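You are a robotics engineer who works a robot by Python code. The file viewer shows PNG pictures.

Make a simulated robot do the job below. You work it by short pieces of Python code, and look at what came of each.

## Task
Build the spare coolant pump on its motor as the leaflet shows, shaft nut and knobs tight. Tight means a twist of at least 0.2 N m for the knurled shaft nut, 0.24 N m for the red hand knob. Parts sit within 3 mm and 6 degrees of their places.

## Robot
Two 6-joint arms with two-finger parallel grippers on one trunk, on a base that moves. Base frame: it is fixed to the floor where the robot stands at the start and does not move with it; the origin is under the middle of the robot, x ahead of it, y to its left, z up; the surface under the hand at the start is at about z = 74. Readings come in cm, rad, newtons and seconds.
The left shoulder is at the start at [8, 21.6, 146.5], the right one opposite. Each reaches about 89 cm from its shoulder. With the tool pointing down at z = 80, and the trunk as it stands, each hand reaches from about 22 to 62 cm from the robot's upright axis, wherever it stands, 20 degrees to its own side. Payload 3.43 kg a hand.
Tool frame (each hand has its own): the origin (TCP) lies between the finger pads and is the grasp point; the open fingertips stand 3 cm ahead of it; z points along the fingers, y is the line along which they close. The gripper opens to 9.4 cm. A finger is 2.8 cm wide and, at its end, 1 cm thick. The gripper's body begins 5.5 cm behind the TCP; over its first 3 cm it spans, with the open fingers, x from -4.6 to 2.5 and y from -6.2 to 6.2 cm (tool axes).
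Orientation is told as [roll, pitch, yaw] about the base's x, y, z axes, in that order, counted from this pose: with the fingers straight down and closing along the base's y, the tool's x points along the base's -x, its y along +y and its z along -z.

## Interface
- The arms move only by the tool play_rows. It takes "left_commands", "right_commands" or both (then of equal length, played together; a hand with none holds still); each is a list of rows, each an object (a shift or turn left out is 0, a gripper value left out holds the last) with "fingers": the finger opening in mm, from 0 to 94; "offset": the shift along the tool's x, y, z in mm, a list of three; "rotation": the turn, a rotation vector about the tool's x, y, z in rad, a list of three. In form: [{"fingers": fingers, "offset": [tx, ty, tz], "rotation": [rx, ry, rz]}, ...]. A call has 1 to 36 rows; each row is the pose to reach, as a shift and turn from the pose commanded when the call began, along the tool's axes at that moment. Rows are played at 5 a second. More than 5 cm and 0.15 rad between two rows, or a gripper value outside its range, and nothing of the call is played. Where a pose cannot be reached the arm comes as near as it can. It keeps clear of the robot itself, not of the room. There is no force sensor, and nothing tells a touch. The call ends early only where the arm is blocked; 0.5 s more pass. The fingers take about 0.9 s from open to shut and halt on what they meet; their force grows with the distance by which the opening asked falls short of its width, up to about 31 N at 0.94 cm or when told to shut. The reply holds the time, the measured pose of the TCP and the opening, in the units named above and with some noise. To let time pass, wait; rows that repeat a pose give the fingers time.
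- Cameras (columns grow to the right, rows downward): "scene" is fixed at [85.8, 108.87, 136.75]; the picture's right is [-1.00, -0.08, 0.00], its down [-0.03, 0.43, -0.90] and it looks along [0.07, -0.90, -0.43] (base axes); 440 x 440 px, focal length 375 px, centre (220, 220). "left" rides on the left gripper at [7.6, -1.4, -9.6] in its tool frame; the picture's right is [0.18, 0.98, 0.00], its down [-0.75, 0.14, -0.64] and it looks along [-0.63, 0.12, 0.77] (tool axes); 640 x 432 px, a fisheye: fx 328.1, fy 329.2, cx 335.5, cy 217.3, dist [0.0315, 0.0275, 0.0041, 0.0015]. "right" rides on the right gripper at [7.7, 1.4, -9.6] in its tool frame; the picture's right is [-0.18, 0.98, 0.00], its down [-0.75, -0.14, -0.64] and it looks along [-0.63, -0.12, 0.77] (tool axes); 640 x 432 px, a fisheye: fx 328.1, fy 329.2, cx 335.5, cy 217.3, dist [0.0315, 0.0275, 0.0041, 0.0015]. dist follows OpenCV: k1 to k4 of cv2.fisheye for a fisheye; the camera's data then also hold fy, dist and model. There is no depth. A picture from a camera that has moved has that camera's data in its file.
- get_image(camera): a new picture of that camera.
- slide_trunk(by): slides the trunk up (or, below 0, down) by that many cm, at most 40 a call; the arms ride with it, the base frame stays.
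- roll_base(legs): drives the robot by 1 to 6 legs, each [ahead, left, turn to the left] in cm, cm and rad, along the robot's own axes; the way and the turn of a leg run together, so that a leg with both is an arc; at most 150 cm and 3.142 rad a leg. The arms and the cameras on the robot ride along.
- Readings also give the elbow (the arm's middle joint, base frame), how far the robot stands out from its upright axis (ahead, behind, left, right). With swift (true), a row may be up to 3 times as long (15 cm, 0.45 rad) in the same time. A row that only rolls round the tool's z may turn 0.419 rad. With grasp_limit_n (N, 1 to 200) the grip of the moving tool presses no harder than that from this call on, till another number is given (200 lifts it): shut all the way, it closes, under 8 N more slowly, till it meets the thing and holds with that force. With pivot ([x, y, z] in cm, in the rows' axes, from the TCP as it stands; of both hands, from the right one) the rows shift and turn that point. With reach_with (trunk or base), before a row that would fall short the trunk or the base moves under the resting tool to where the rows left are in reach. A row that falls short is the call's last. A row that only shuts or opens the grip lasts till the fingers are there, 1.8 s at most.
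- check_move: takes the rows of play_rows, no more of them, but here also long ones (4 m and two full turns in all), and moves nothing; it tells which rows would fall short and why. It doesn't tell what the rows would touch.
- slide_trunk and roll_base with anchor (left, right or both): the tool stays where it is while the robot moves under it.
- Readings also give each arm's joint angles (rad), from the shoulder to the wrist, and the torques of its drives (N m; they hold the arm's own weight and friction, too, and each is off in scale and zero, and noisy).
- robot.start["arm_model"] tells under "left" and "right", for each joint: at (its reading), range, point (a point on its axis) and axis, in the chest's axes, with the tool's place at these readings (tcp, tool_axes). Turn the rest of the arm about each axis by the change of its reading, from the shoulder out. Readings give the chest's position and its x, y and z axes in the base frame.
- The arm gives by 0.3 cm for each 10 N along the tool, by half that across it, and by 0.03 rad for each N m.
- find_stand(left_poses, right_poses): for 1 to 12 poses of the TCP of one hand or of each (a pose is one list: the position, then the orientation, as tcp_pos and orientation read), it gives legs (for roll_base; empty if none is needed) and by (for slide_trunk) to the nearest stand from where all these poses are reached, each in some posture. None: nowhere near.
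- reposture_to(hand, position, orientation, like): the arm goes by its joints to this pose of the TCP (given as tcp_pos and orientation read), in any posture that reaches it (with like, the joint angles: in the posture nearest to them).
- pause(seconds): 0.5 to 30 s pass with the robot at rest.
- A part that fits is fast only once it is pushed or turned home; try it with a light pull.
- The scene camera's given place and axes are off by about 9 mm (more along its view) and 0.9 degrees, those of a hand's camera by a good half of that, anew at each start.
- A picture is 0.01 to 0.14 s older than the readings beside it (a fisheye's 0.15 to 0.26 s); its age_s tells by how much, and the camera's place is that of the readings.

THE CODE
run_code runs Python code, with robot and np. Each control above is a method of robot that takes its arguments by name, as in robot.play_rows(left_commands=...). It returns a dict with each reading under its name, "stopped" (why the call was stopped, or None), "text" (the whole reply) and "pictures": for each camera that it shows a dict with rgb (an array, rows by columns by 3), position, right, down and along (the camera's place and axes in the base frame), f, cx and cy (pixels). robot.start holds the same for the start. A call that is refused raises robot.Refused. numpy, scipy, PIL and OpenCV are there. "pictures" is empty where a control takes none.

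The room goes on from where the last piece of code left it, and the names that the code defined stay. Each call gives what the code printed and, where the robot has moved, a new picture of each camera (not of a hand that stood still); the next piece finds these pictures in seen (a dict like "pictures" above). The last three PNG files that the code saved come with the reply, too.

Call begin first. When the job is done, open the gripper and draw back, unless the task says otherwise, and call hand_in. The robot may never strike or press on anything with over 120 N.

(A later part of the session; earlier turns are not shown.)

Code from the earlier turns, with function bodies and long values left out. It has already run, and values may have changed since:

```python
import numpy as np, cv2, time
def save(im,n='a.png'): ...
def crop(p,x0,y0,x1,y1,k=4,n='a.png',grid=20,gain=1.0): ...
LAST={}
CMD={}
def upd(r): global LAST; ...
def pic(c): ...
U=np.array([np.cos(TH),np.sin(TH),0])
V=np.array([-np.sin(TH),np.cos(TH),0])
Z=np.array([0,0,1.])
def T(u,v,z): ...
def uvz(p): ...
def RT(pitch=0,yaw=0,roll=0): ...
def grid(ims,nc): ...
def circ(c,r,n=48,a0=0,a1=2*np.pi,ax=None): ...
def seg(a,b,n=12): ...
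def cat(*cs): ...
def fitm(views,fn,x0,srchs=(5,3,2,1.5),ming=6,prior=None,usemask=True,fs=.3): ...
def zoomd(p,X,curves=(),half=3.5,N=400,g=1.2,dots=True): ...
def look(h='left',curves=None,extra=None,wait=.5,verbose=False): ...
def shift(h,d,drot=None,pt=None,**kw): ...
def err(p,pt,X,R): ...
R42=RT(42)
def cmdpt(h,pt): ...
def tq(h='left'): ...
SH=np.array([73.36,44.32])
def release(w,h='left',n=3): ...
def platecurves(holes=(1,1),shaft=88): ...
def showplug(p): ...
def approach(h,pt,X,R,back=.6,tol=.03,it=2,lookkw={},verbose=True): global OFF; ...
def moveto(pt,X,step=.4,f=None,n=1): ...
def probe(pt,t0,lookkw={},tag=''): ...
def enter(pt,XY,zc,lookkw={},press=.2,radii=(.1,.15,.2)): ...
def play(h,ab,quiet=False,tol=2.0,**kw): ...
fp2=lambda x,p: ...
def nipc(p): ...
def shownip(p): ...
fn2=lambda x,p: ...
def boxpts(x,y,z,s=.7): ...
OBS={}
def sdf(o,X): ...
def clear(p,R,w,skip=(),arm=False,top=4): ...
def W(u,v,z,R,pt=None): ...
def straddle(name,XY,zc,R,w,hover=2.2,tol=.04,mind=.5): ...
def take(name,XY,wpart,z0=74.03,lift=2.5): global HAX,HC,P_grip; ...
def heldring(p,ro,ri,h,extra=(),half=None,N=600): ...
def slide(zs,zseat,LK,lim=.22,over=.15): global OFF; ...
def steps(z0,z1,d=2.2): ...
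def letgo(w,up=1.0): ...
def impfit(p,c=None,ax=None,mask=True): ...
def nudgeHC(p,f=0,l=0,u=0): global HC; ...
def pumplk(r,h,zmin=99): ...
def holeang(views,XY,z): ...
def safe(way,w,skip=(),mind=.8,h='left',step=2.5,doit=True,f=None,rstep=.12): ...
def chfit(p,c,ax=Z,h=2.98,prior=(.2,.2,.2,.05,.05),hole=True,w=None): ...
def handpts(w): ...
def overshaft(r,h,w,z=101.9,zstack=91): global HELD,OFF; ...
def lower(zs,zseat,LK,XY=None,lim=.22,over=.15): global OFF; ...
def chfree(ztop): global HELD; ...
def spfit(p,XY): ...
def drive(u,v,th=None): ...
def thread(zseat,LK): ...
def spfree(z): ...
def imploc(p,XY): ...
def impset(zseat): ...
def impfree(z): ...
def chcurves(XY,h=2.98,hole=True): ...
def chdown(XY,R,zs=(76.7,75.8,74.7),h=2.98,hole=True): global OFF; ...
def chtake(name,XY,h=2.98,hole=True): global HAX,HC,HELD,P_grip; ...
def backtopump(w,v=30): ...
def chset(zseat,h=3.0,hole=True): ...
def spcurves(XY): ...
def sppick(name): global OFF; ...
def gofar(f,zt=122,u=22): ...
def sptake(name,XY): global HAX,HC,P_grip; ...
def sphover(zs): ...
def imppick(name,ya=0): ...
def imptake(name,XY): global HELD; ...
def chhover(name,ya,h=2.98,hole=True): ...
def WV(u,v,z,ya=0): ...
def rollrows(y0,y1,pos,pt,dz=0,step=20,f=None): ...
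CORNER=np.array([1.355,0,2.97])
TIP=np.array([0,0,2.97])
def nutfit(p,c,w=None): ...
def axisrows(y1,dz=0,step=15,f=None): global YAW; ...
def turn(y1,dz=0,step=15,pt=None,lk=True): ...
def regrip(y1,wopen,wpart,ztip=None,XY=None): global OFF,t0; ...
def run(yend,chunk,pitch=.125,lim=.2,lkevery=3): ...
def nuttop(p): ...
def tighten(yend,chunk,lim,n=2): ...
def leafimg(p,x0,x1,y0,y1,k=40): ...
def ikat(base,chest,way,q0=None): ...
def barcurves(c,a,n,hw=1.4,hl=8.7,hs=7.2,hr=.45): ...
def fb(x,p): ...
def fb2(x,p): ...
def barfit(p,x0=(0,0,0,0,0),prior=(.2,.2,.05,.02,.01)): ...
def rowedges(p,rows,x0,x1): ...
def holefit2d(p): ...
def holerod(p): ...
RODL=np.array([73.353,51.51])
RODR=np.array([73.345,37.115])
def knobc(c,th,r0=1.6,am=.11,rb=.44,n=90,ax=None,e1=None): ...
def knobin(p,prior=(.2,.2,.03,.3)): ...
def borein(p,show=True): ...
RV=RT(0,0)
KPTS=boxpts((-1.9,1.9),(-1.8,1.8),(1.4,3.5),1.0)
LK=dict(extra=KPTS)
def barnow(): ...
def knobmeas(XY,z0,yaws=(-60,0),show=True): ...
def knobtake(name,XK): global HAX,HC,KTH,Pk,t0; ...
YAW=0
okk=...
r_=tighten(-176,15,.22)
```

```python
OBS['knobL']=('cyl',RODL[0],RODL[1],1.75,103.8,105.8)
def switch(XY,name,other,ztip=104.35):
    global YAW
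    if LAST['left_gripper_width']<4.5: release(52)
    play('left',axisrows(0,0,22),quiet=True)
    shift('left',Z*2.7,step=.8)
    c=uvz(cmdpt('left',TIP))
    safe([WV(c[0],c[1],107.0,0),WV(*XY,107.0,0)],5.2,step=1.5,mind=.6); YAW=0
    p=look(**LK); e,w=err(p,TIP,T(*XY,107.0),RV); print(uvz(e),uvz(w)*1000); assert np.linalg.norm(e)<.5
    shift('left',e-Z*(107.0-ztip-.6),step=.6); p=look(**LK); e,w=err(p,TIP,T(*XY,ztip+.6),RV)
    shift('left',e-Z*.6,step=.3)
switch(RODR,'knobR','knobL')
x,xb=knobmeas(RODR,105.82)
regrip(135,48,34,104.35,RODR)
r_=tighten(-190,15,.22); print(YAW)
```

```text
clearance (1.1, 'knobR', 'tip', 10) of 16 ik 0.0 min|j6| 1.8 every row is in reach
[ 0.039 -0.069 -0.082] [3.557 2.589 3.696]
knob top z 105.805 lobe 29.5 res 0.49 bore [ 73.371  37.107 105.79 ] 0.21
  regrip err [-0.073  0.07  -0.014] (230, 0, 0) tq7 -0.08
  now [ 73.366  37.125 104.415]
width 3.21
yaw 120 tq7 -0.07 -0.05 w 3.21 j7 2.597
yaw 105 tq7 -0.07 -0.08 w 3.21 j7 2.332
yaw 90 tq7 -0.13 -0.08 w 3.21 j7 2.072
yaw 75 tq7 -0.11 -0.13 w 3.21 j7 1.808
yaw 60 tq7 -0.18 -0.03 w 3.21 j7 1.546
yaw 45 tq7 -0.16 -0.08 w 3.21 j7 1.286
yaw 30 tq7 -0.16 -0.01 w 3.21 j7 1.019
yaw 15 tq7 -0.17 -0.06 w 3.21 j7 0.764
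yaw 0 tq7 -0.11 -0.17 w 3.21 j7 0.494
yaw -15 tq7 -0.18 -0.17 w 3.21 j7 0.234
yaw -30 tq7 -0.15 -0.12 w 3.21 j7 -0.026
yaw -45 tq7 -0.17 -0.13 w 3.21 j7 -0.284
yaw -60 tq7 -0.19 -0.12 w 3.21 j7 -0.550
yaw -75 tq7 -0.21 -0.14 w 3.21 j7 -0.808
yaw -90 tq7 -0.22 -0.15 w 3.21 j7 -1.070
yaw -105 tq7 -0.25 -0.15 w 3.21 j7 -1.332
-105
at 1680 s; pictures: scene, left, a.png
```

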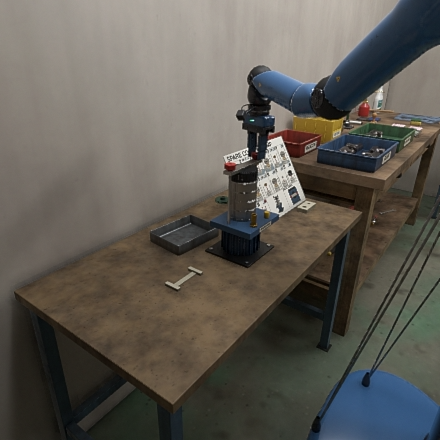

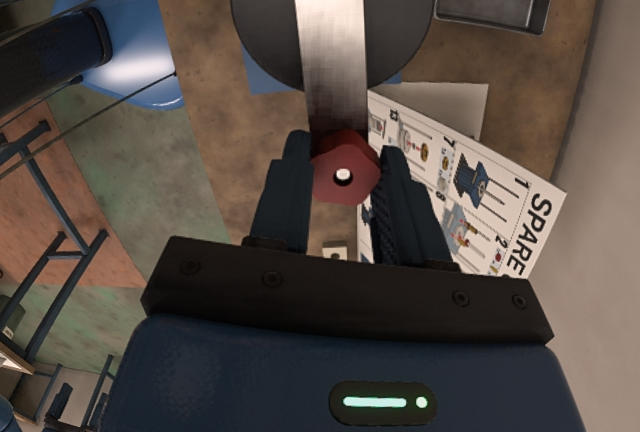

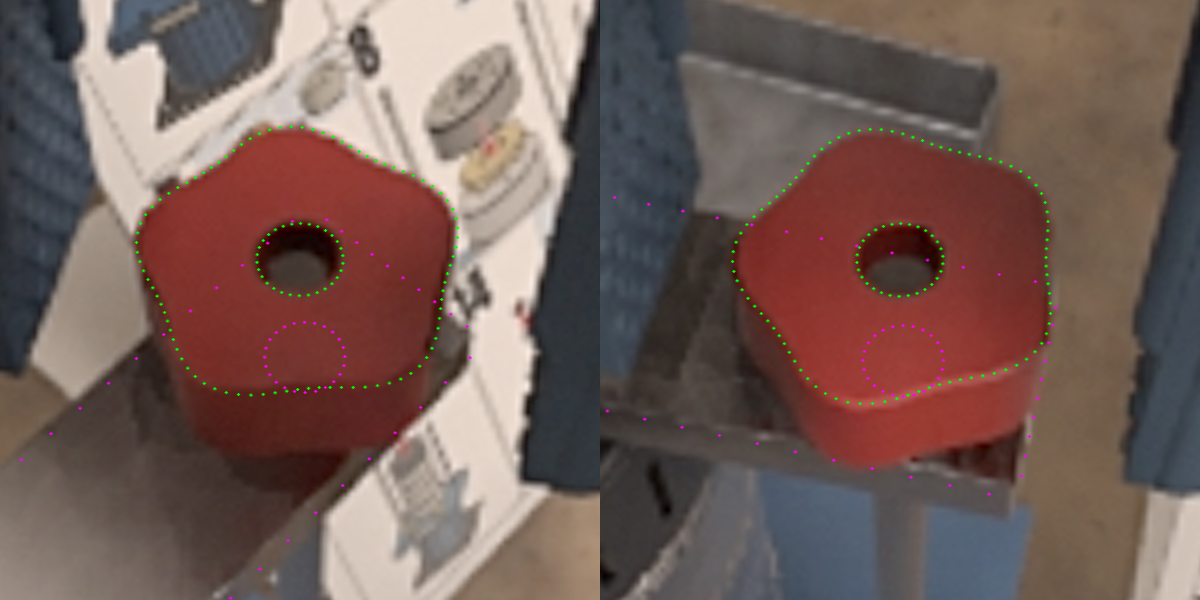

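```python
r_=tighten(-190,10,.42); print(YAW)
print([round(float((upd(robot.pause(seconds=.5)),tq())[1][-1]),2) for _ in range(3)])
save(r_,'a.png')
```

```text
yaw -115 tq7 -0.22 -0.15 w 3.21 j7 -1.508
yaw -125 tq7 -0.29 -0.21 w 3.21 j7 -1.682
yaw -135 tq7 -0.26 -0.23 w 3.21 j7 -1.855
yaw -145 tq7 -0.30 -0.22 w 3.21 j7 -2.028
yaw -155 tq7 -0.29 -0.22 w 3.21 j7 -2.208
yaw -165 tq7 -0.74 -0.70 w 3.21 j7 -2.360
-165
[-0.71, -0.73, -0.72]
at 1689 s; pictures: scene, left, a.png
```

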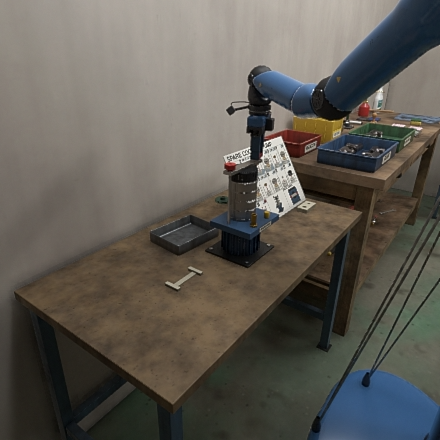

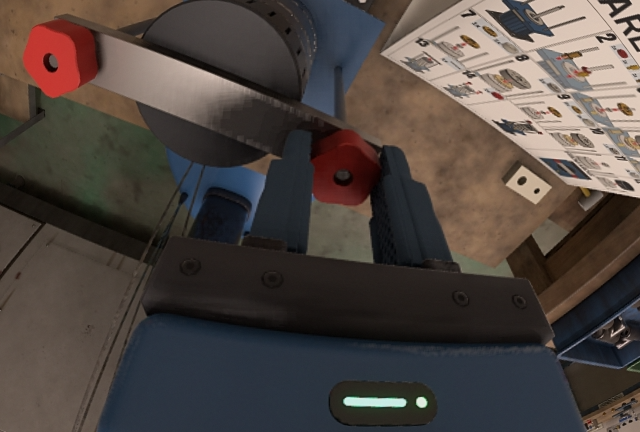

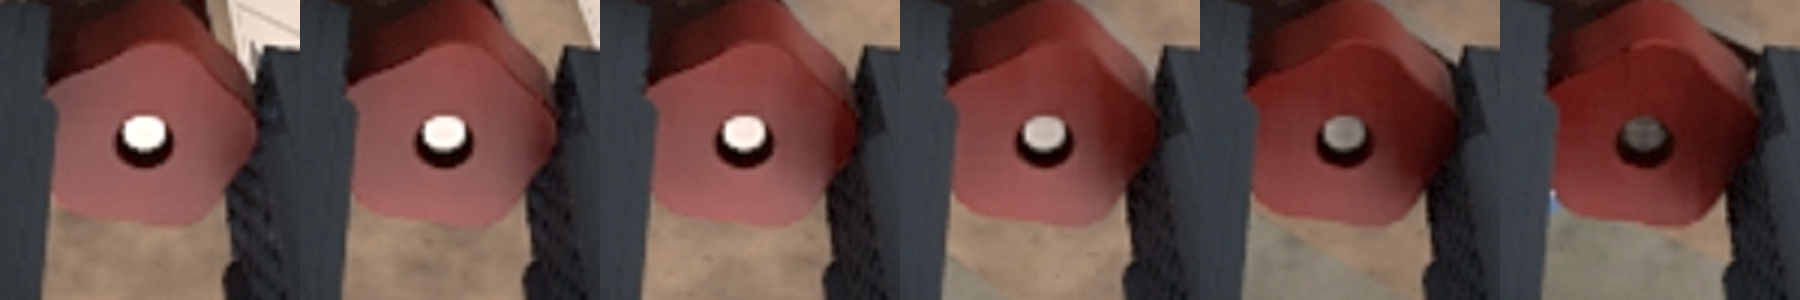

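```python
release(52)
x,xb=knobmeas(RODR,105.75); XR1=x
switch(RODL,'knobL','knobR',104.3)
x,xb=knobmeas(RODL,105.7)
regrip(124,48,34,104.3,RODL)
r_=tighten(-176,7,.42); print(YAW)
print([round(float((upd(robot.pause(seconds=.5)),tq())[1][-1]),2) for _ in range(3)])
```

```text
knob top z 105.701 lobe 16.9 res 0.50 bore [ 73.354  37.093 105.703] 0.26
  clearance (1.1, 'knobR', 'tip', 1) of 16 ik 0.0 min|j6| 1.81 every row is in reach
[ 0.148  0.003 -0.235] [ 1.877  0.648 -0.23 ]
knob top z 105.714 lobe 33.9 res 0.48 bore [ 73.382  51.507 105.692] 0.44
  regrip err [-0.089  0.049  0.027] (157, 0, 0) tq7 -0.13
  now [ 73.35   51.46  104.325]
width 3.2
yaw 117 tq7 -0.41 -0.36 w 3.20 j7 2.313
yaw 110 tq7 -0.43 -0.29 w 3.20 j7 2.192
yaw 103 tq7 -0.44 -0.31 w 3.20 j7 2.073
103
[-0.25, -0.16, -0.2]
at 1717 s; pictures: scene, left, a.png
```

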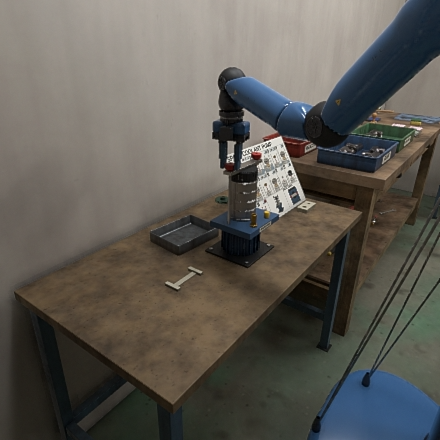

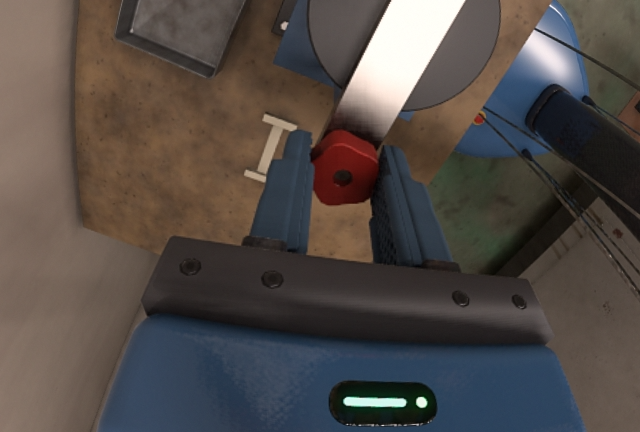

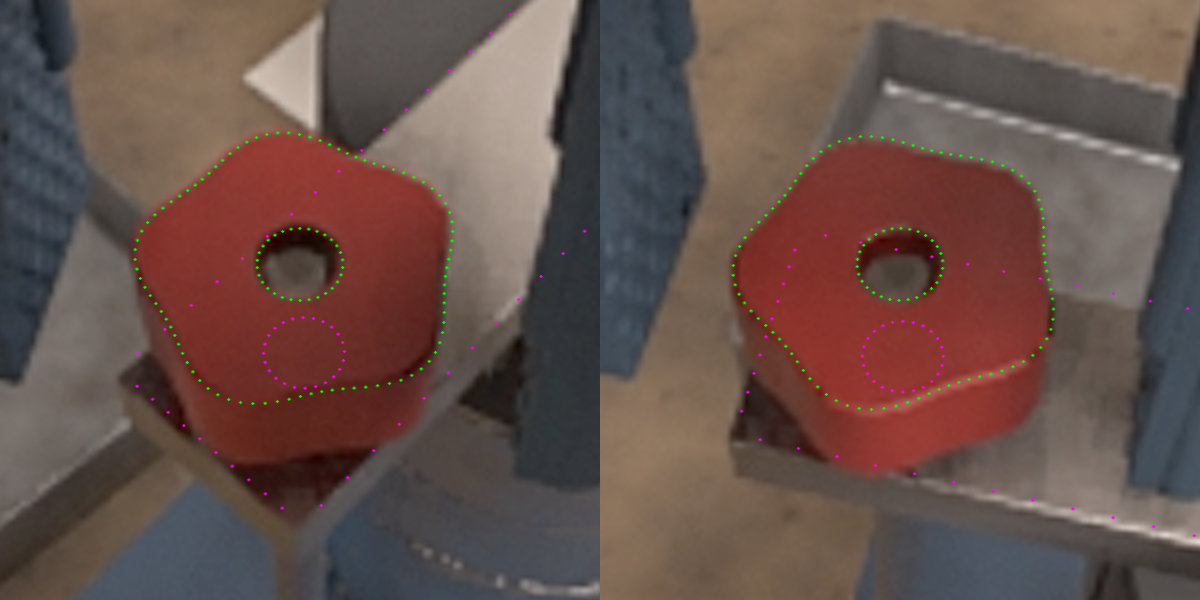

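```python
def final(yend,chunk=5,lim=.5):
    while YAW>yend:
        play('left',axisrows(YAW-chunk,0,2.5),quiet=True); a=tq()[-1]; upd(robot.pause(seconds=.6)); b=tq()[-1]
        print('yaw %.0f tq7 %.2f %.2f w %.2f j7 %.3f'%(YAW,a,b,LAST['left_gripper_width'],LAST['left_joint angles'][-1]))
        if b<-lim or a<-.7: break
    print([round(float((upd(robot.pause(seconds=.5)),tq())[1][-1]),2) for _ in range(4)])
final(0)
```

```text
yaw 98 tq7 -0.43 -0.30 w 3.20 j7 1.981
yaw 93 tq7 -0.52 -0.26 w 3.20 j7 1.894
yaw 88 tq7 -0.48 -0.28 w 3.20 j7 1.808
yaw 83 tq7 -0.49 -0.33 w 3.20 j7 1.721
yaw 78 tq7 -0.50 -0.31 w 3.20 j7 1.635
yaw 73 tq7 -0.55 -0.28 w 3.20 j7 1.548
yaw 68 tq7 -0.53 -0.28 w 3.20 j7 1.461
yaw 63 tq7 -0.53 -0.29 w 3.20 j7 1.375
yaw 58 tq7 -0.53 -0.36 w 3.20 j7 1.288
yaw 53 tq7 -0.57 -0.33 w 3.20 j7 1.197
yaw 48 tq7 -0.62 -0.33 w 3.20 j7 1.114
yaw 43 tq7 -0.62 -0.34 w 3.20 j7 1.025
yaw 38 tq7 -0.74 -0.69 w 3.24 j7 0.951
[-0.77, -0.75, -0.72, -0.69]
at 1735 s; pictures: scene, left
```

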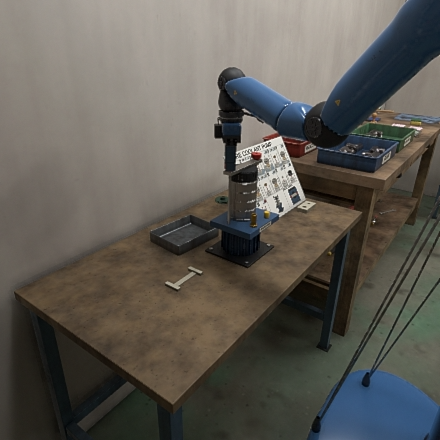

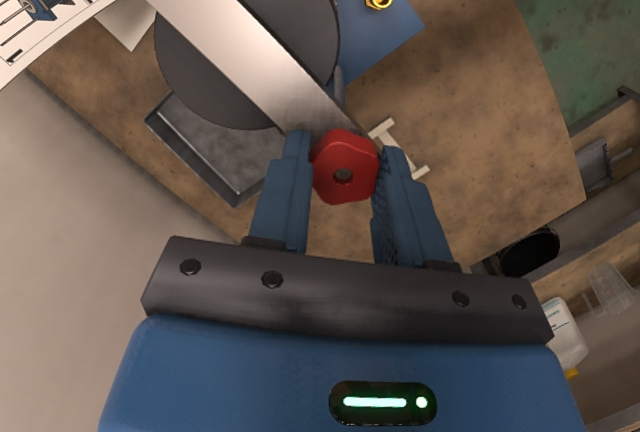

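```python
release(52)
x,xb=knobmeas(RODL,105.68,show=False); XL1=x
shift('left',Z*3.2,step=.8); c=uvz(cmdpt('left',TIP))
safe([WV(c[0],c[1],107.6,0),WV(74.5,44.32,108,0)],5.2,step=1.5,f=90); YAW=0
LK={}
FV=[look(verbose=True)]
for ya in (-50,-90,45):
    play('left',axisrows(ya,0,15),quiet=True); FV.append(look(verbose=True))
fbar=lambda x,p:(lambda c:(c[0][48:],c[1][48:]))(barcurves(T(*x[:3]),V*np.cos(x[3])-U*np.sin(x[3])+Z*x[4],Z,1.39,8.78,7.2,.46))
fbar2=lambda x,p:(lambda a,b,c:cat(seg(c+b*1.39-a*5,c+b*1.39+a*5,40),seg(c-b*1.39-a*5,c-b*1.39+a*5,40)))(V*np.cos(x[3])-U*np.sin(x[3])+Z*x[4],U,T(x[0],44.3,x[2]))
x,res,n=fitm(FV,fbar2,[73.35,44.3,103.75,0,0],prior=(1,1,1,.1,.1)); print('bar',x.round(3),res,n); XBF=x
xc,res,n=fitm(FV,lambda x,p:cat(circ(T(*x[:3]),4.49,40,-1.1,1.1),circ(T(*x[:3]),4.49,40,np.pi-1.1,np.pi+1.1)),[*SH,102.75],(3,2,1.5)); print('cap',xc.round(3),res,n)
cv=[fbar2(XBF,None),circ(T(*xc),4.49,80),knobc(T(*RODL,XL1[0]),XL1[1]),knobc(T(*RODR,XR1[0]),XR1[1])]
save(grid([zoomd(p,T(*SH,103.8),cv,11,700,1.2) for p in FV],2),'a.png')
```

```text
knob top z 105.682 lobe 25.0 res 0.38 bore [ 73.381  51.514 105.66 ] 0.28
  clearance (1.8, 'knobL', 'tip', 1) of 9 ik 0.0 min|j6| 1.89 every row is in reach
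loc (130, 287, 0) d [-0.044 -0.164  0.041] [0.809 0.398 2.016] sd [0.013 0.015 0.005] res 0.06674071758979494
loc (177, 25, 0) d [ 0.097  0.072 -0.011] [-2.563  0.061 -0.325] sd [0.016 0.027 0.01 ] res 0.10175196375611506
loc (67, 50, 0) d [-0.004 -0.018 -0.063] [-1.921 -1.024  0.103] sd [0.029 0.037 0.017] res 0.09193929739547002
loc (110, 8, 0) d [-0.064 -0.149 -0.039] [1.157 0.398 0.099] sd [0.017 0.031 0.017] res 0.08067746359002115
bar [ 73.238  44.3   103.773  -0.001   0.01 ] 0.18219693075722626 319
cap [ 73.347  44.333 102.66 ] 0.16658970476582505 301
at 1751 s; pictures: scene, left, a.png
```

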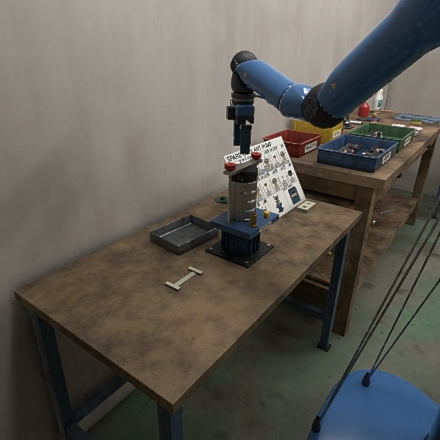

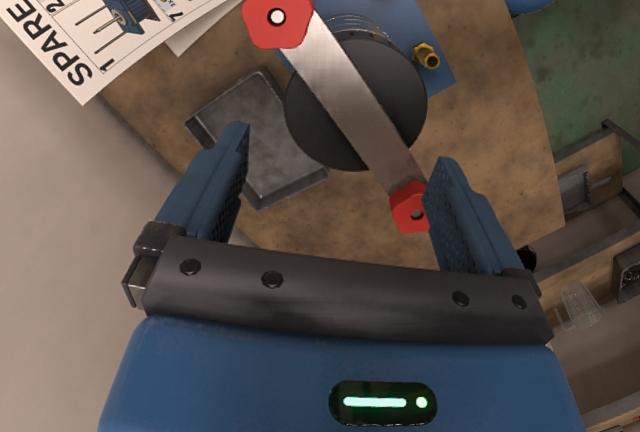

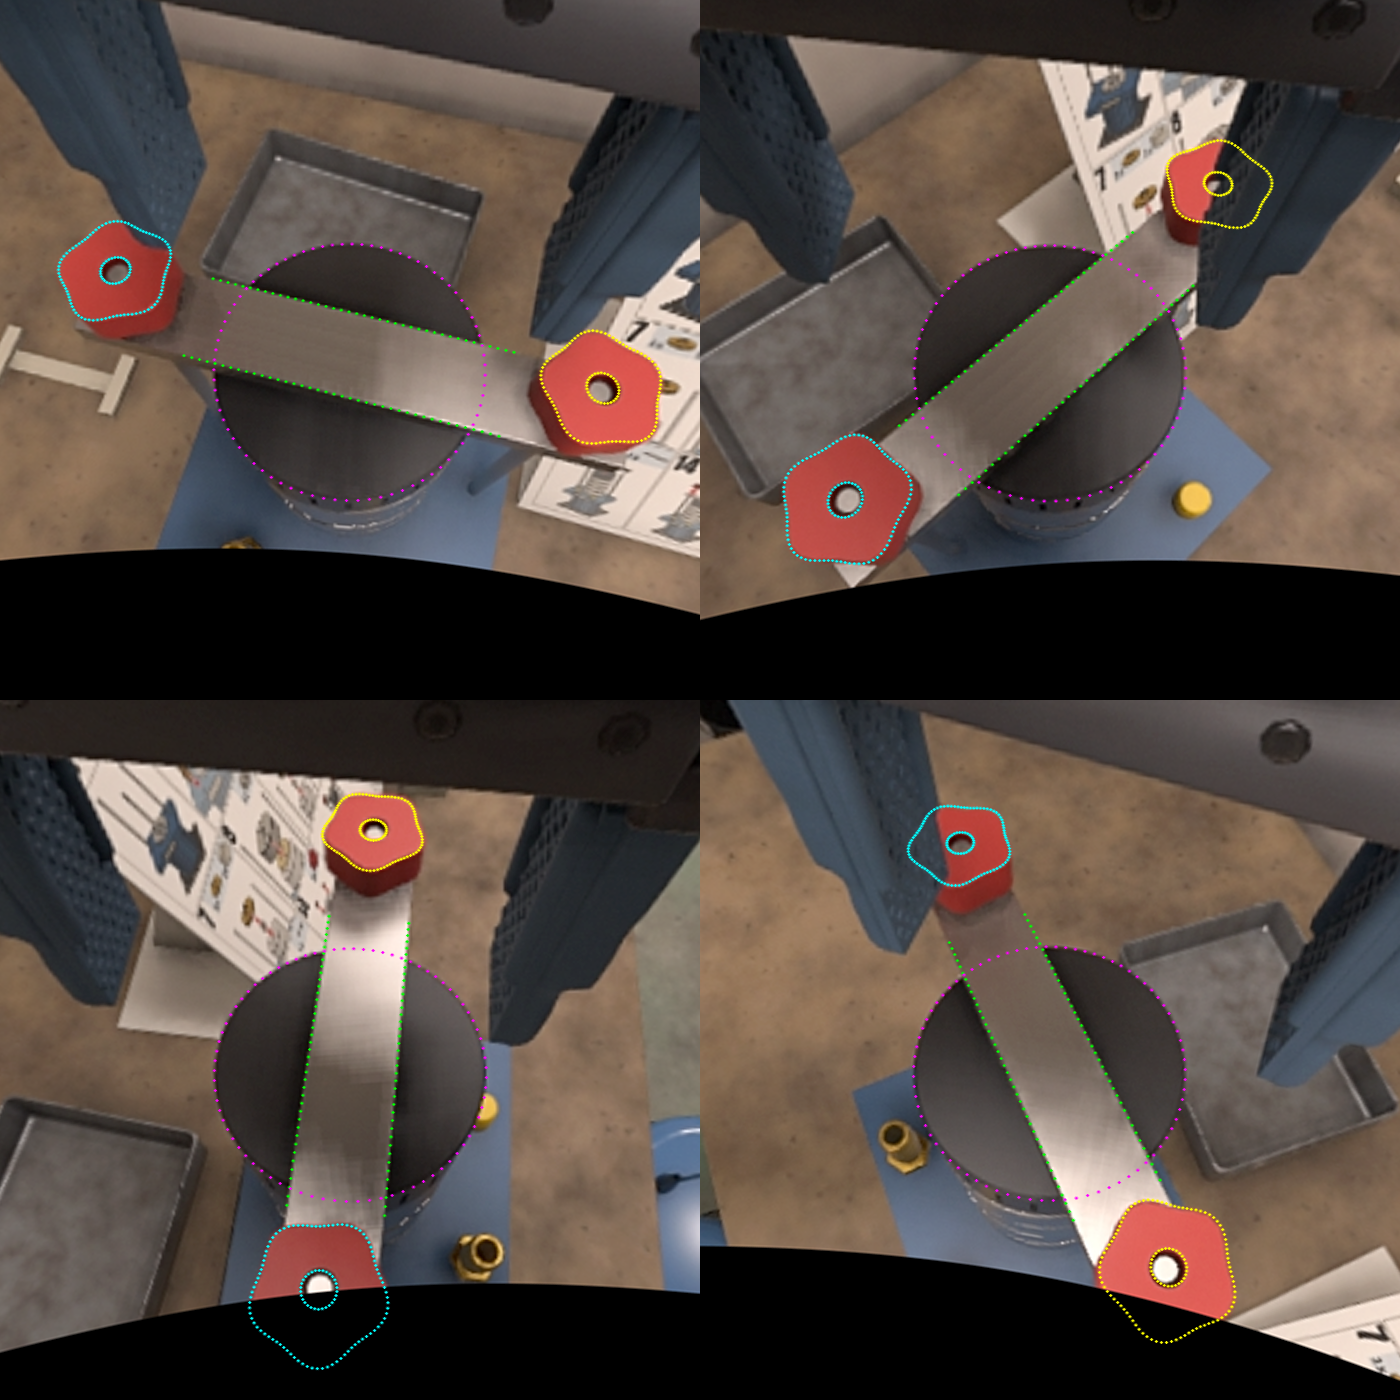

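```python
LK=dict(extra=KPTS)
play('left',axisrows(0,0,15),quiet=True)
safe([WV(*RODR,107.4,0)],9.0,step=1.5,f=52); YAW=0
p=look(**LK); e,w=err(p,TIP,T(*RODR,107.4),RV); print(uvz(e),uvz(w)*1000); assert np.linalg.norm(e)<.5
shift('left',e-Z*2.5,step=.6); p=look(**LK); e,w=err(p,TIP,T(*RODR,104.9),RV); shift('left',e-Z*.6,step=.3)
regrip(15,48,34,104.3,RODR); print('tq7',tq()[-1])
final(-20,2,.42)
```

```text
clearance (1.7, 'knobR', 'tip', 4) of 8 ik 0.0 min|j6| 1.81 every row is in reach
[ 0.051  0.045 -0.25 ] [-0.391 -0.491  1.259]
  regrip err [-0.003 -0.056 -0.018] (106, 350, 0) tq7 -0.06
width 3.21
tq7 -0.04
yaw 13 tq7 -0.78 -0.75 w 3.24 j7 0.747
[-0.75, -0.71, -0.69, -0.68]
at 1764 s; pictures: scene, left
```

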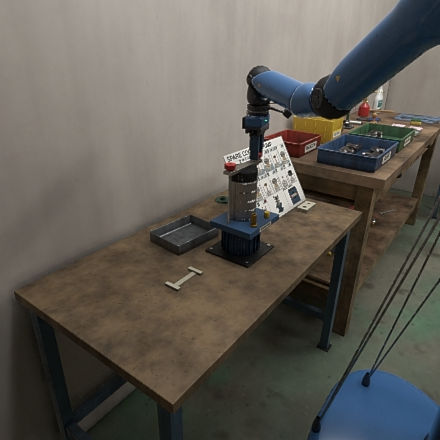

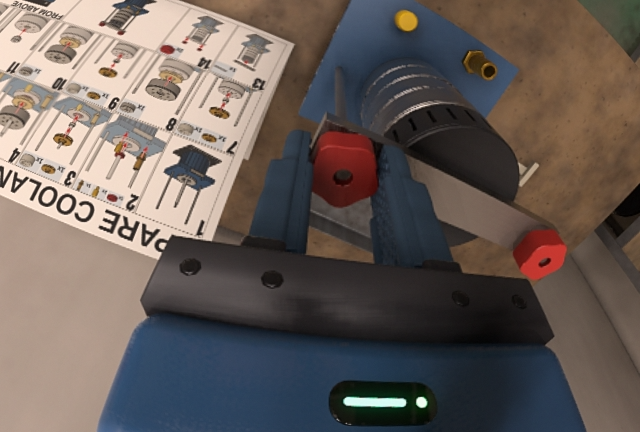

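```python
release(52)
shift('left',Z*4.2,step=.8)
c=uvz(cmdpt('left',TIP)); print(c)
safe([WV(c[0],c[1],108.5,0),W(64,38,113,RT(25)),W(55,44.3,110,R42)],9.0,f=90)
p1=look(verbose=True)
okk=safe([W(58,44.3,96,RT(55))],9.0,doit=False)
save(zoomd(p1,T(*SH,93),[],19,1000,1.25),'a.png')
```

```text
[ 73.393  37.158 108.232]
  clearance (3.5, 'knobR', 'tip', 0) of 27 ik 0.0 min|j6| 1.61 every row is in reach
loc (0, 358, 0) d [ 0.039 -0.006  0.009] [ 0.623  1.223 -0.432] sd [0.034 0.016 0.033] res 0.0381872484019965
  clearance (9.1, 'nip', 'tip', 14) of 15 ik 0.0 min|j6| 1.01 every row is in reach
at 1771 s; pictures: scene, left, a.png
```

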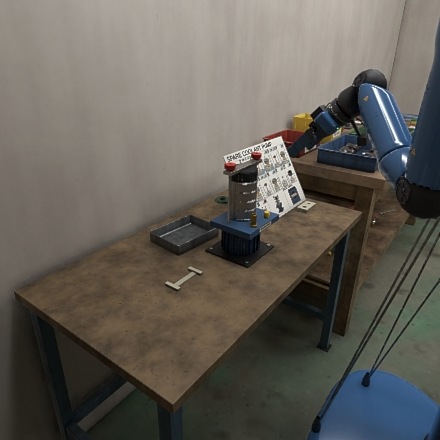

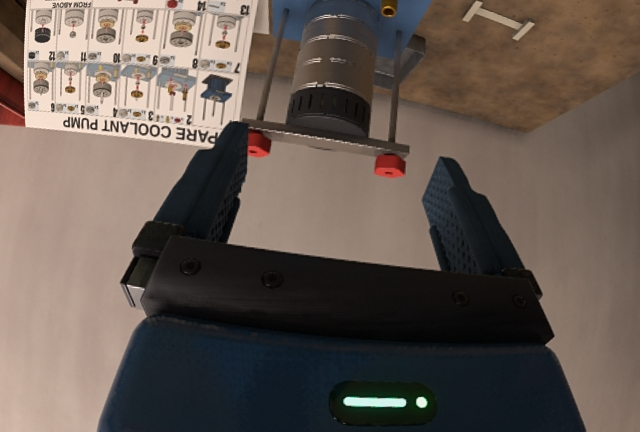

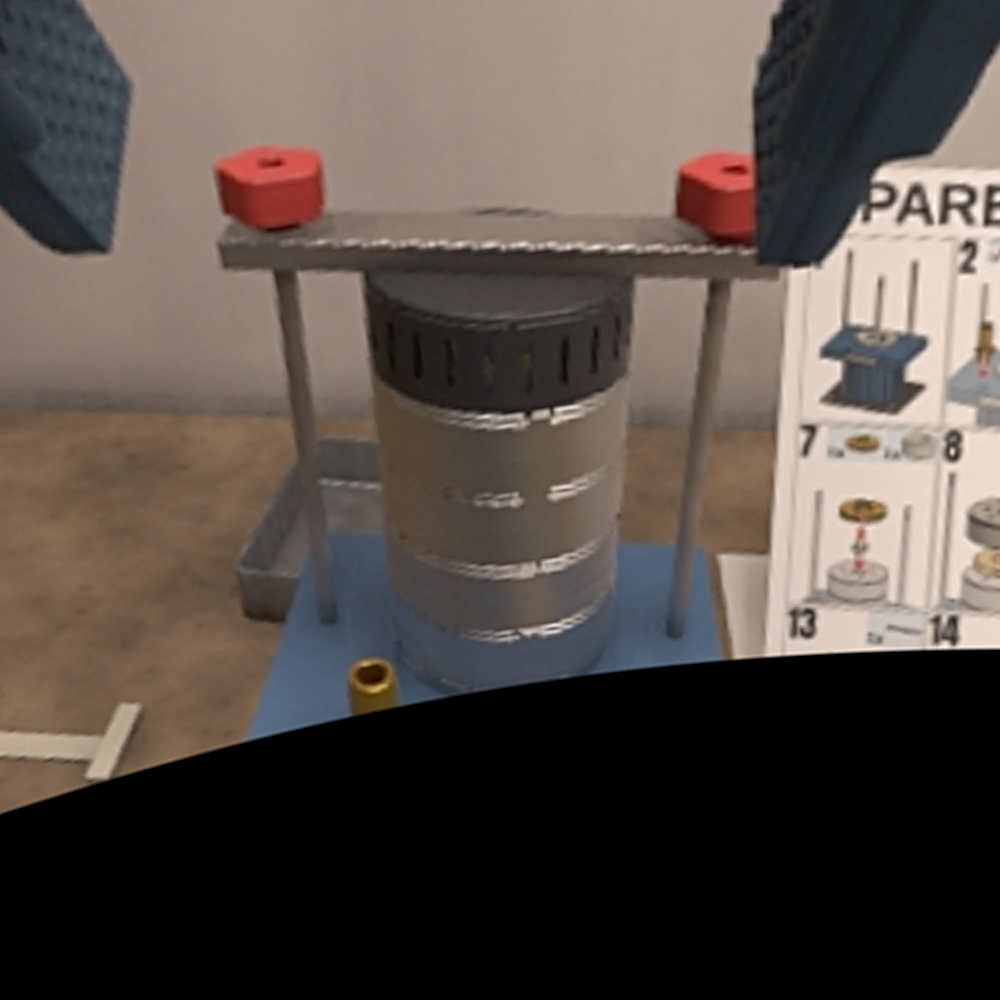

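```python
safe([W(55,44.3,99,RT(28))],9.0,f=94)
p2=look(verbose=True)
cv=[circ(T(66.352,40.334,88.5),.85,16),circ(T(66.372,48.331,90.5),.7,16)]
save(zoomd(p2,T(71,44.3,94),[],15,1000,1.25),'a.png')
print(uvz(cmdpt('left',CORNER)),LAST['left_gripper_width'],uvz(np.array(LAST['left_elbow'])))
```

```text
clearance (11.9, 'stack', 'tip', 9) of 11 ik 0.0 min|j6| 1.52 every row is in reach
loc (125, 379, 0) d [-0.007  0.062  0.112] [0.751 0.763 0.603] sd [0.012 0.009 0.011] res 0.04440489898327371
[55.  44.3 99. ] 9.41 [ 21.908  64.936 113.94 ]
at 1773 s; pictures: scene, left, a.png
```

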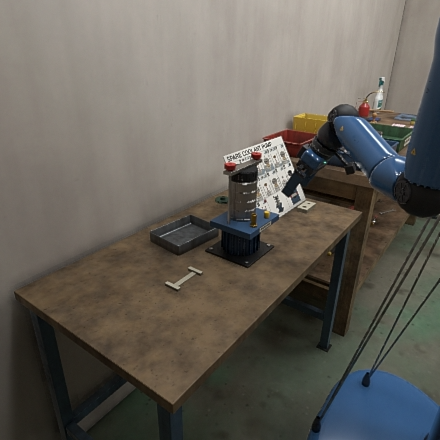

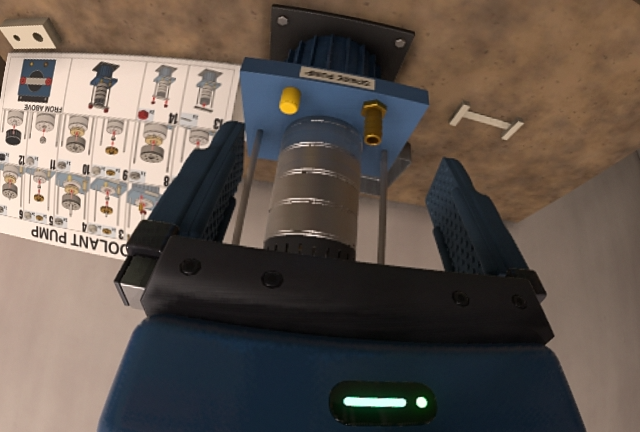

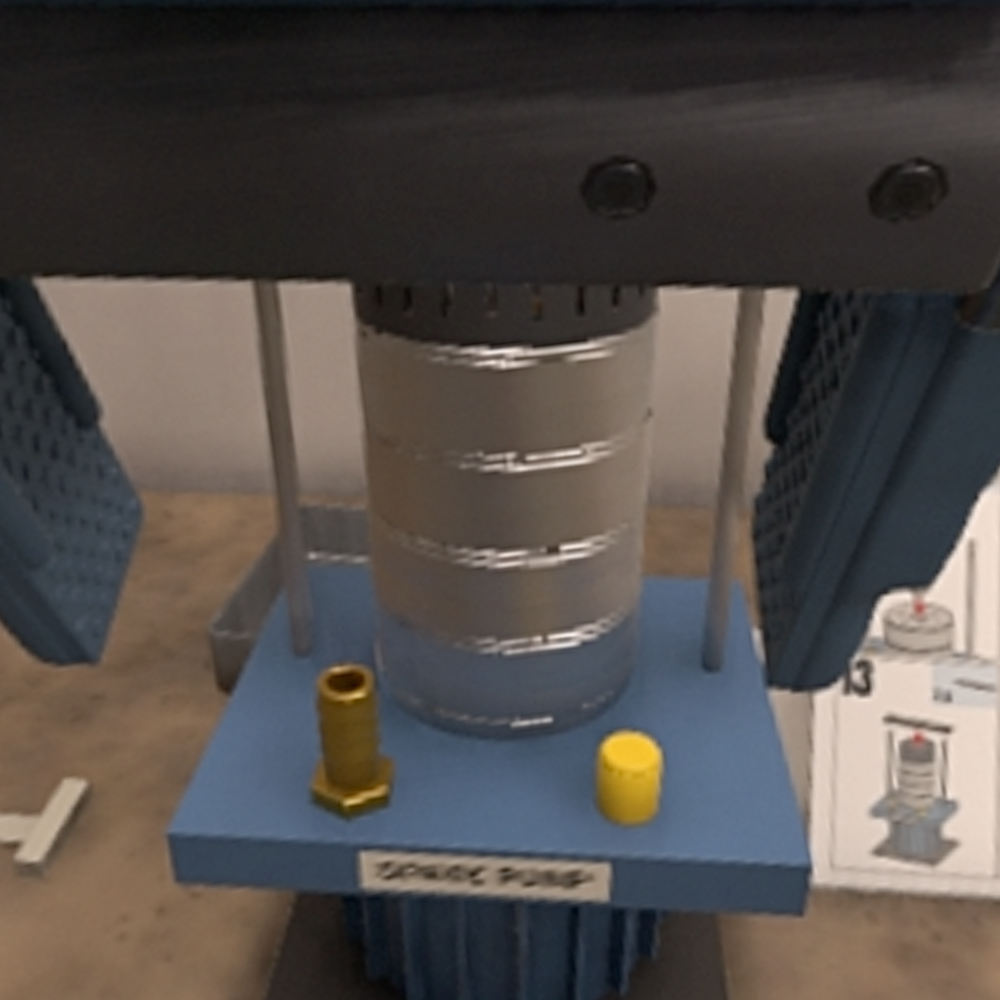

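```python
way=[W(52,50,110,R42)]
if safe(way,9.4,doit=False): safe(way,9.4)
upd(robot.pause(seconds=2))
print(clear(*CMD['left'],9.4),LAST['left_gripper_width'],LAST['right_gripper_width'])
ps=pic('scene'); crop(ps,130,110,340,320,4,'a.png',grid=0,gain=1.2);
```

```text
clearance (12.1, 'stack', 'tip', 0) of 13 ik 0.0 min|j6| 1.52 every row is in reach
  clearance (12.1, 'stack', 'tip', 0) of 13 ik 0.0 min|j6| 1.52 every row is in reach
[(17.2, 'stack', 'tip'), (18.8, 'knobL', 'tip'), (19.6, 'barfit', 'tip'), (19.8, 'knobR', 'tip')] 9.41 9.38
at 1777 s; pictures: scene, left, a.png
```

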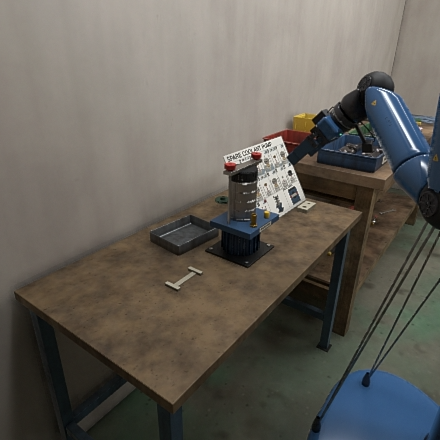

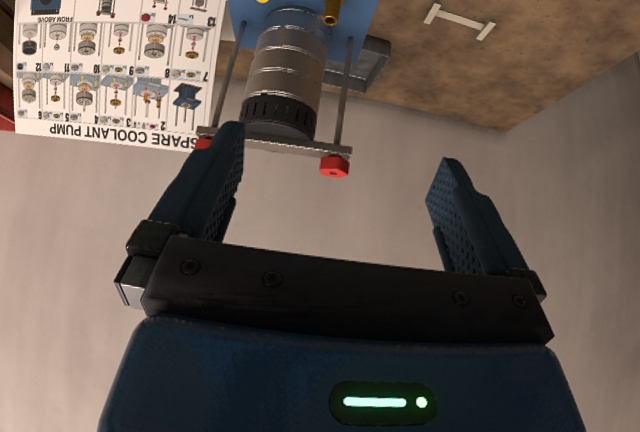

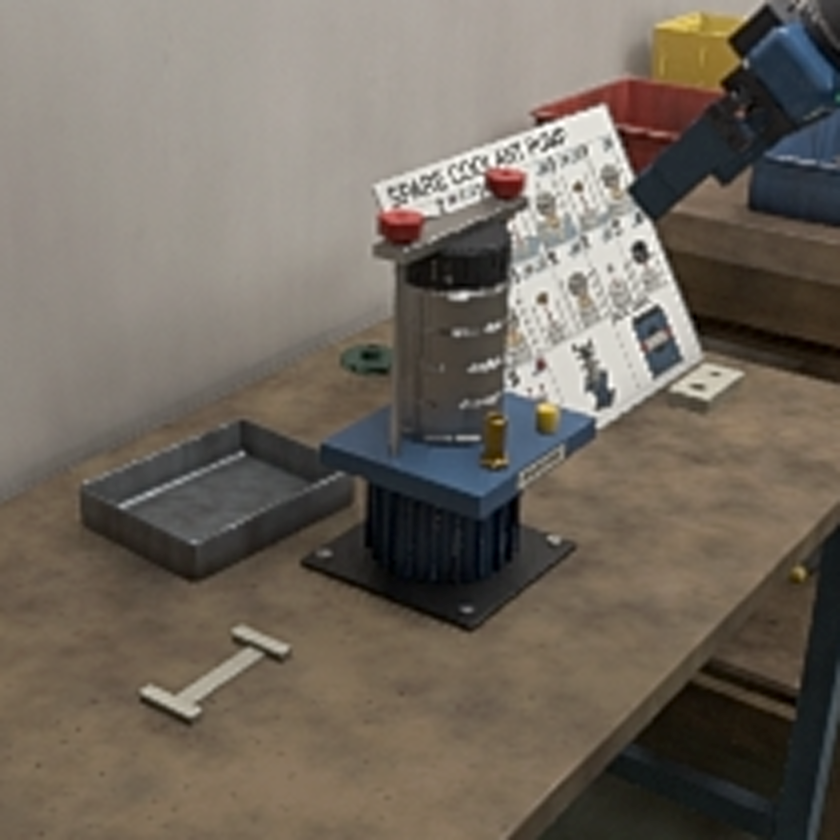

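Request:
hand_in()

```text
Handed in.
```

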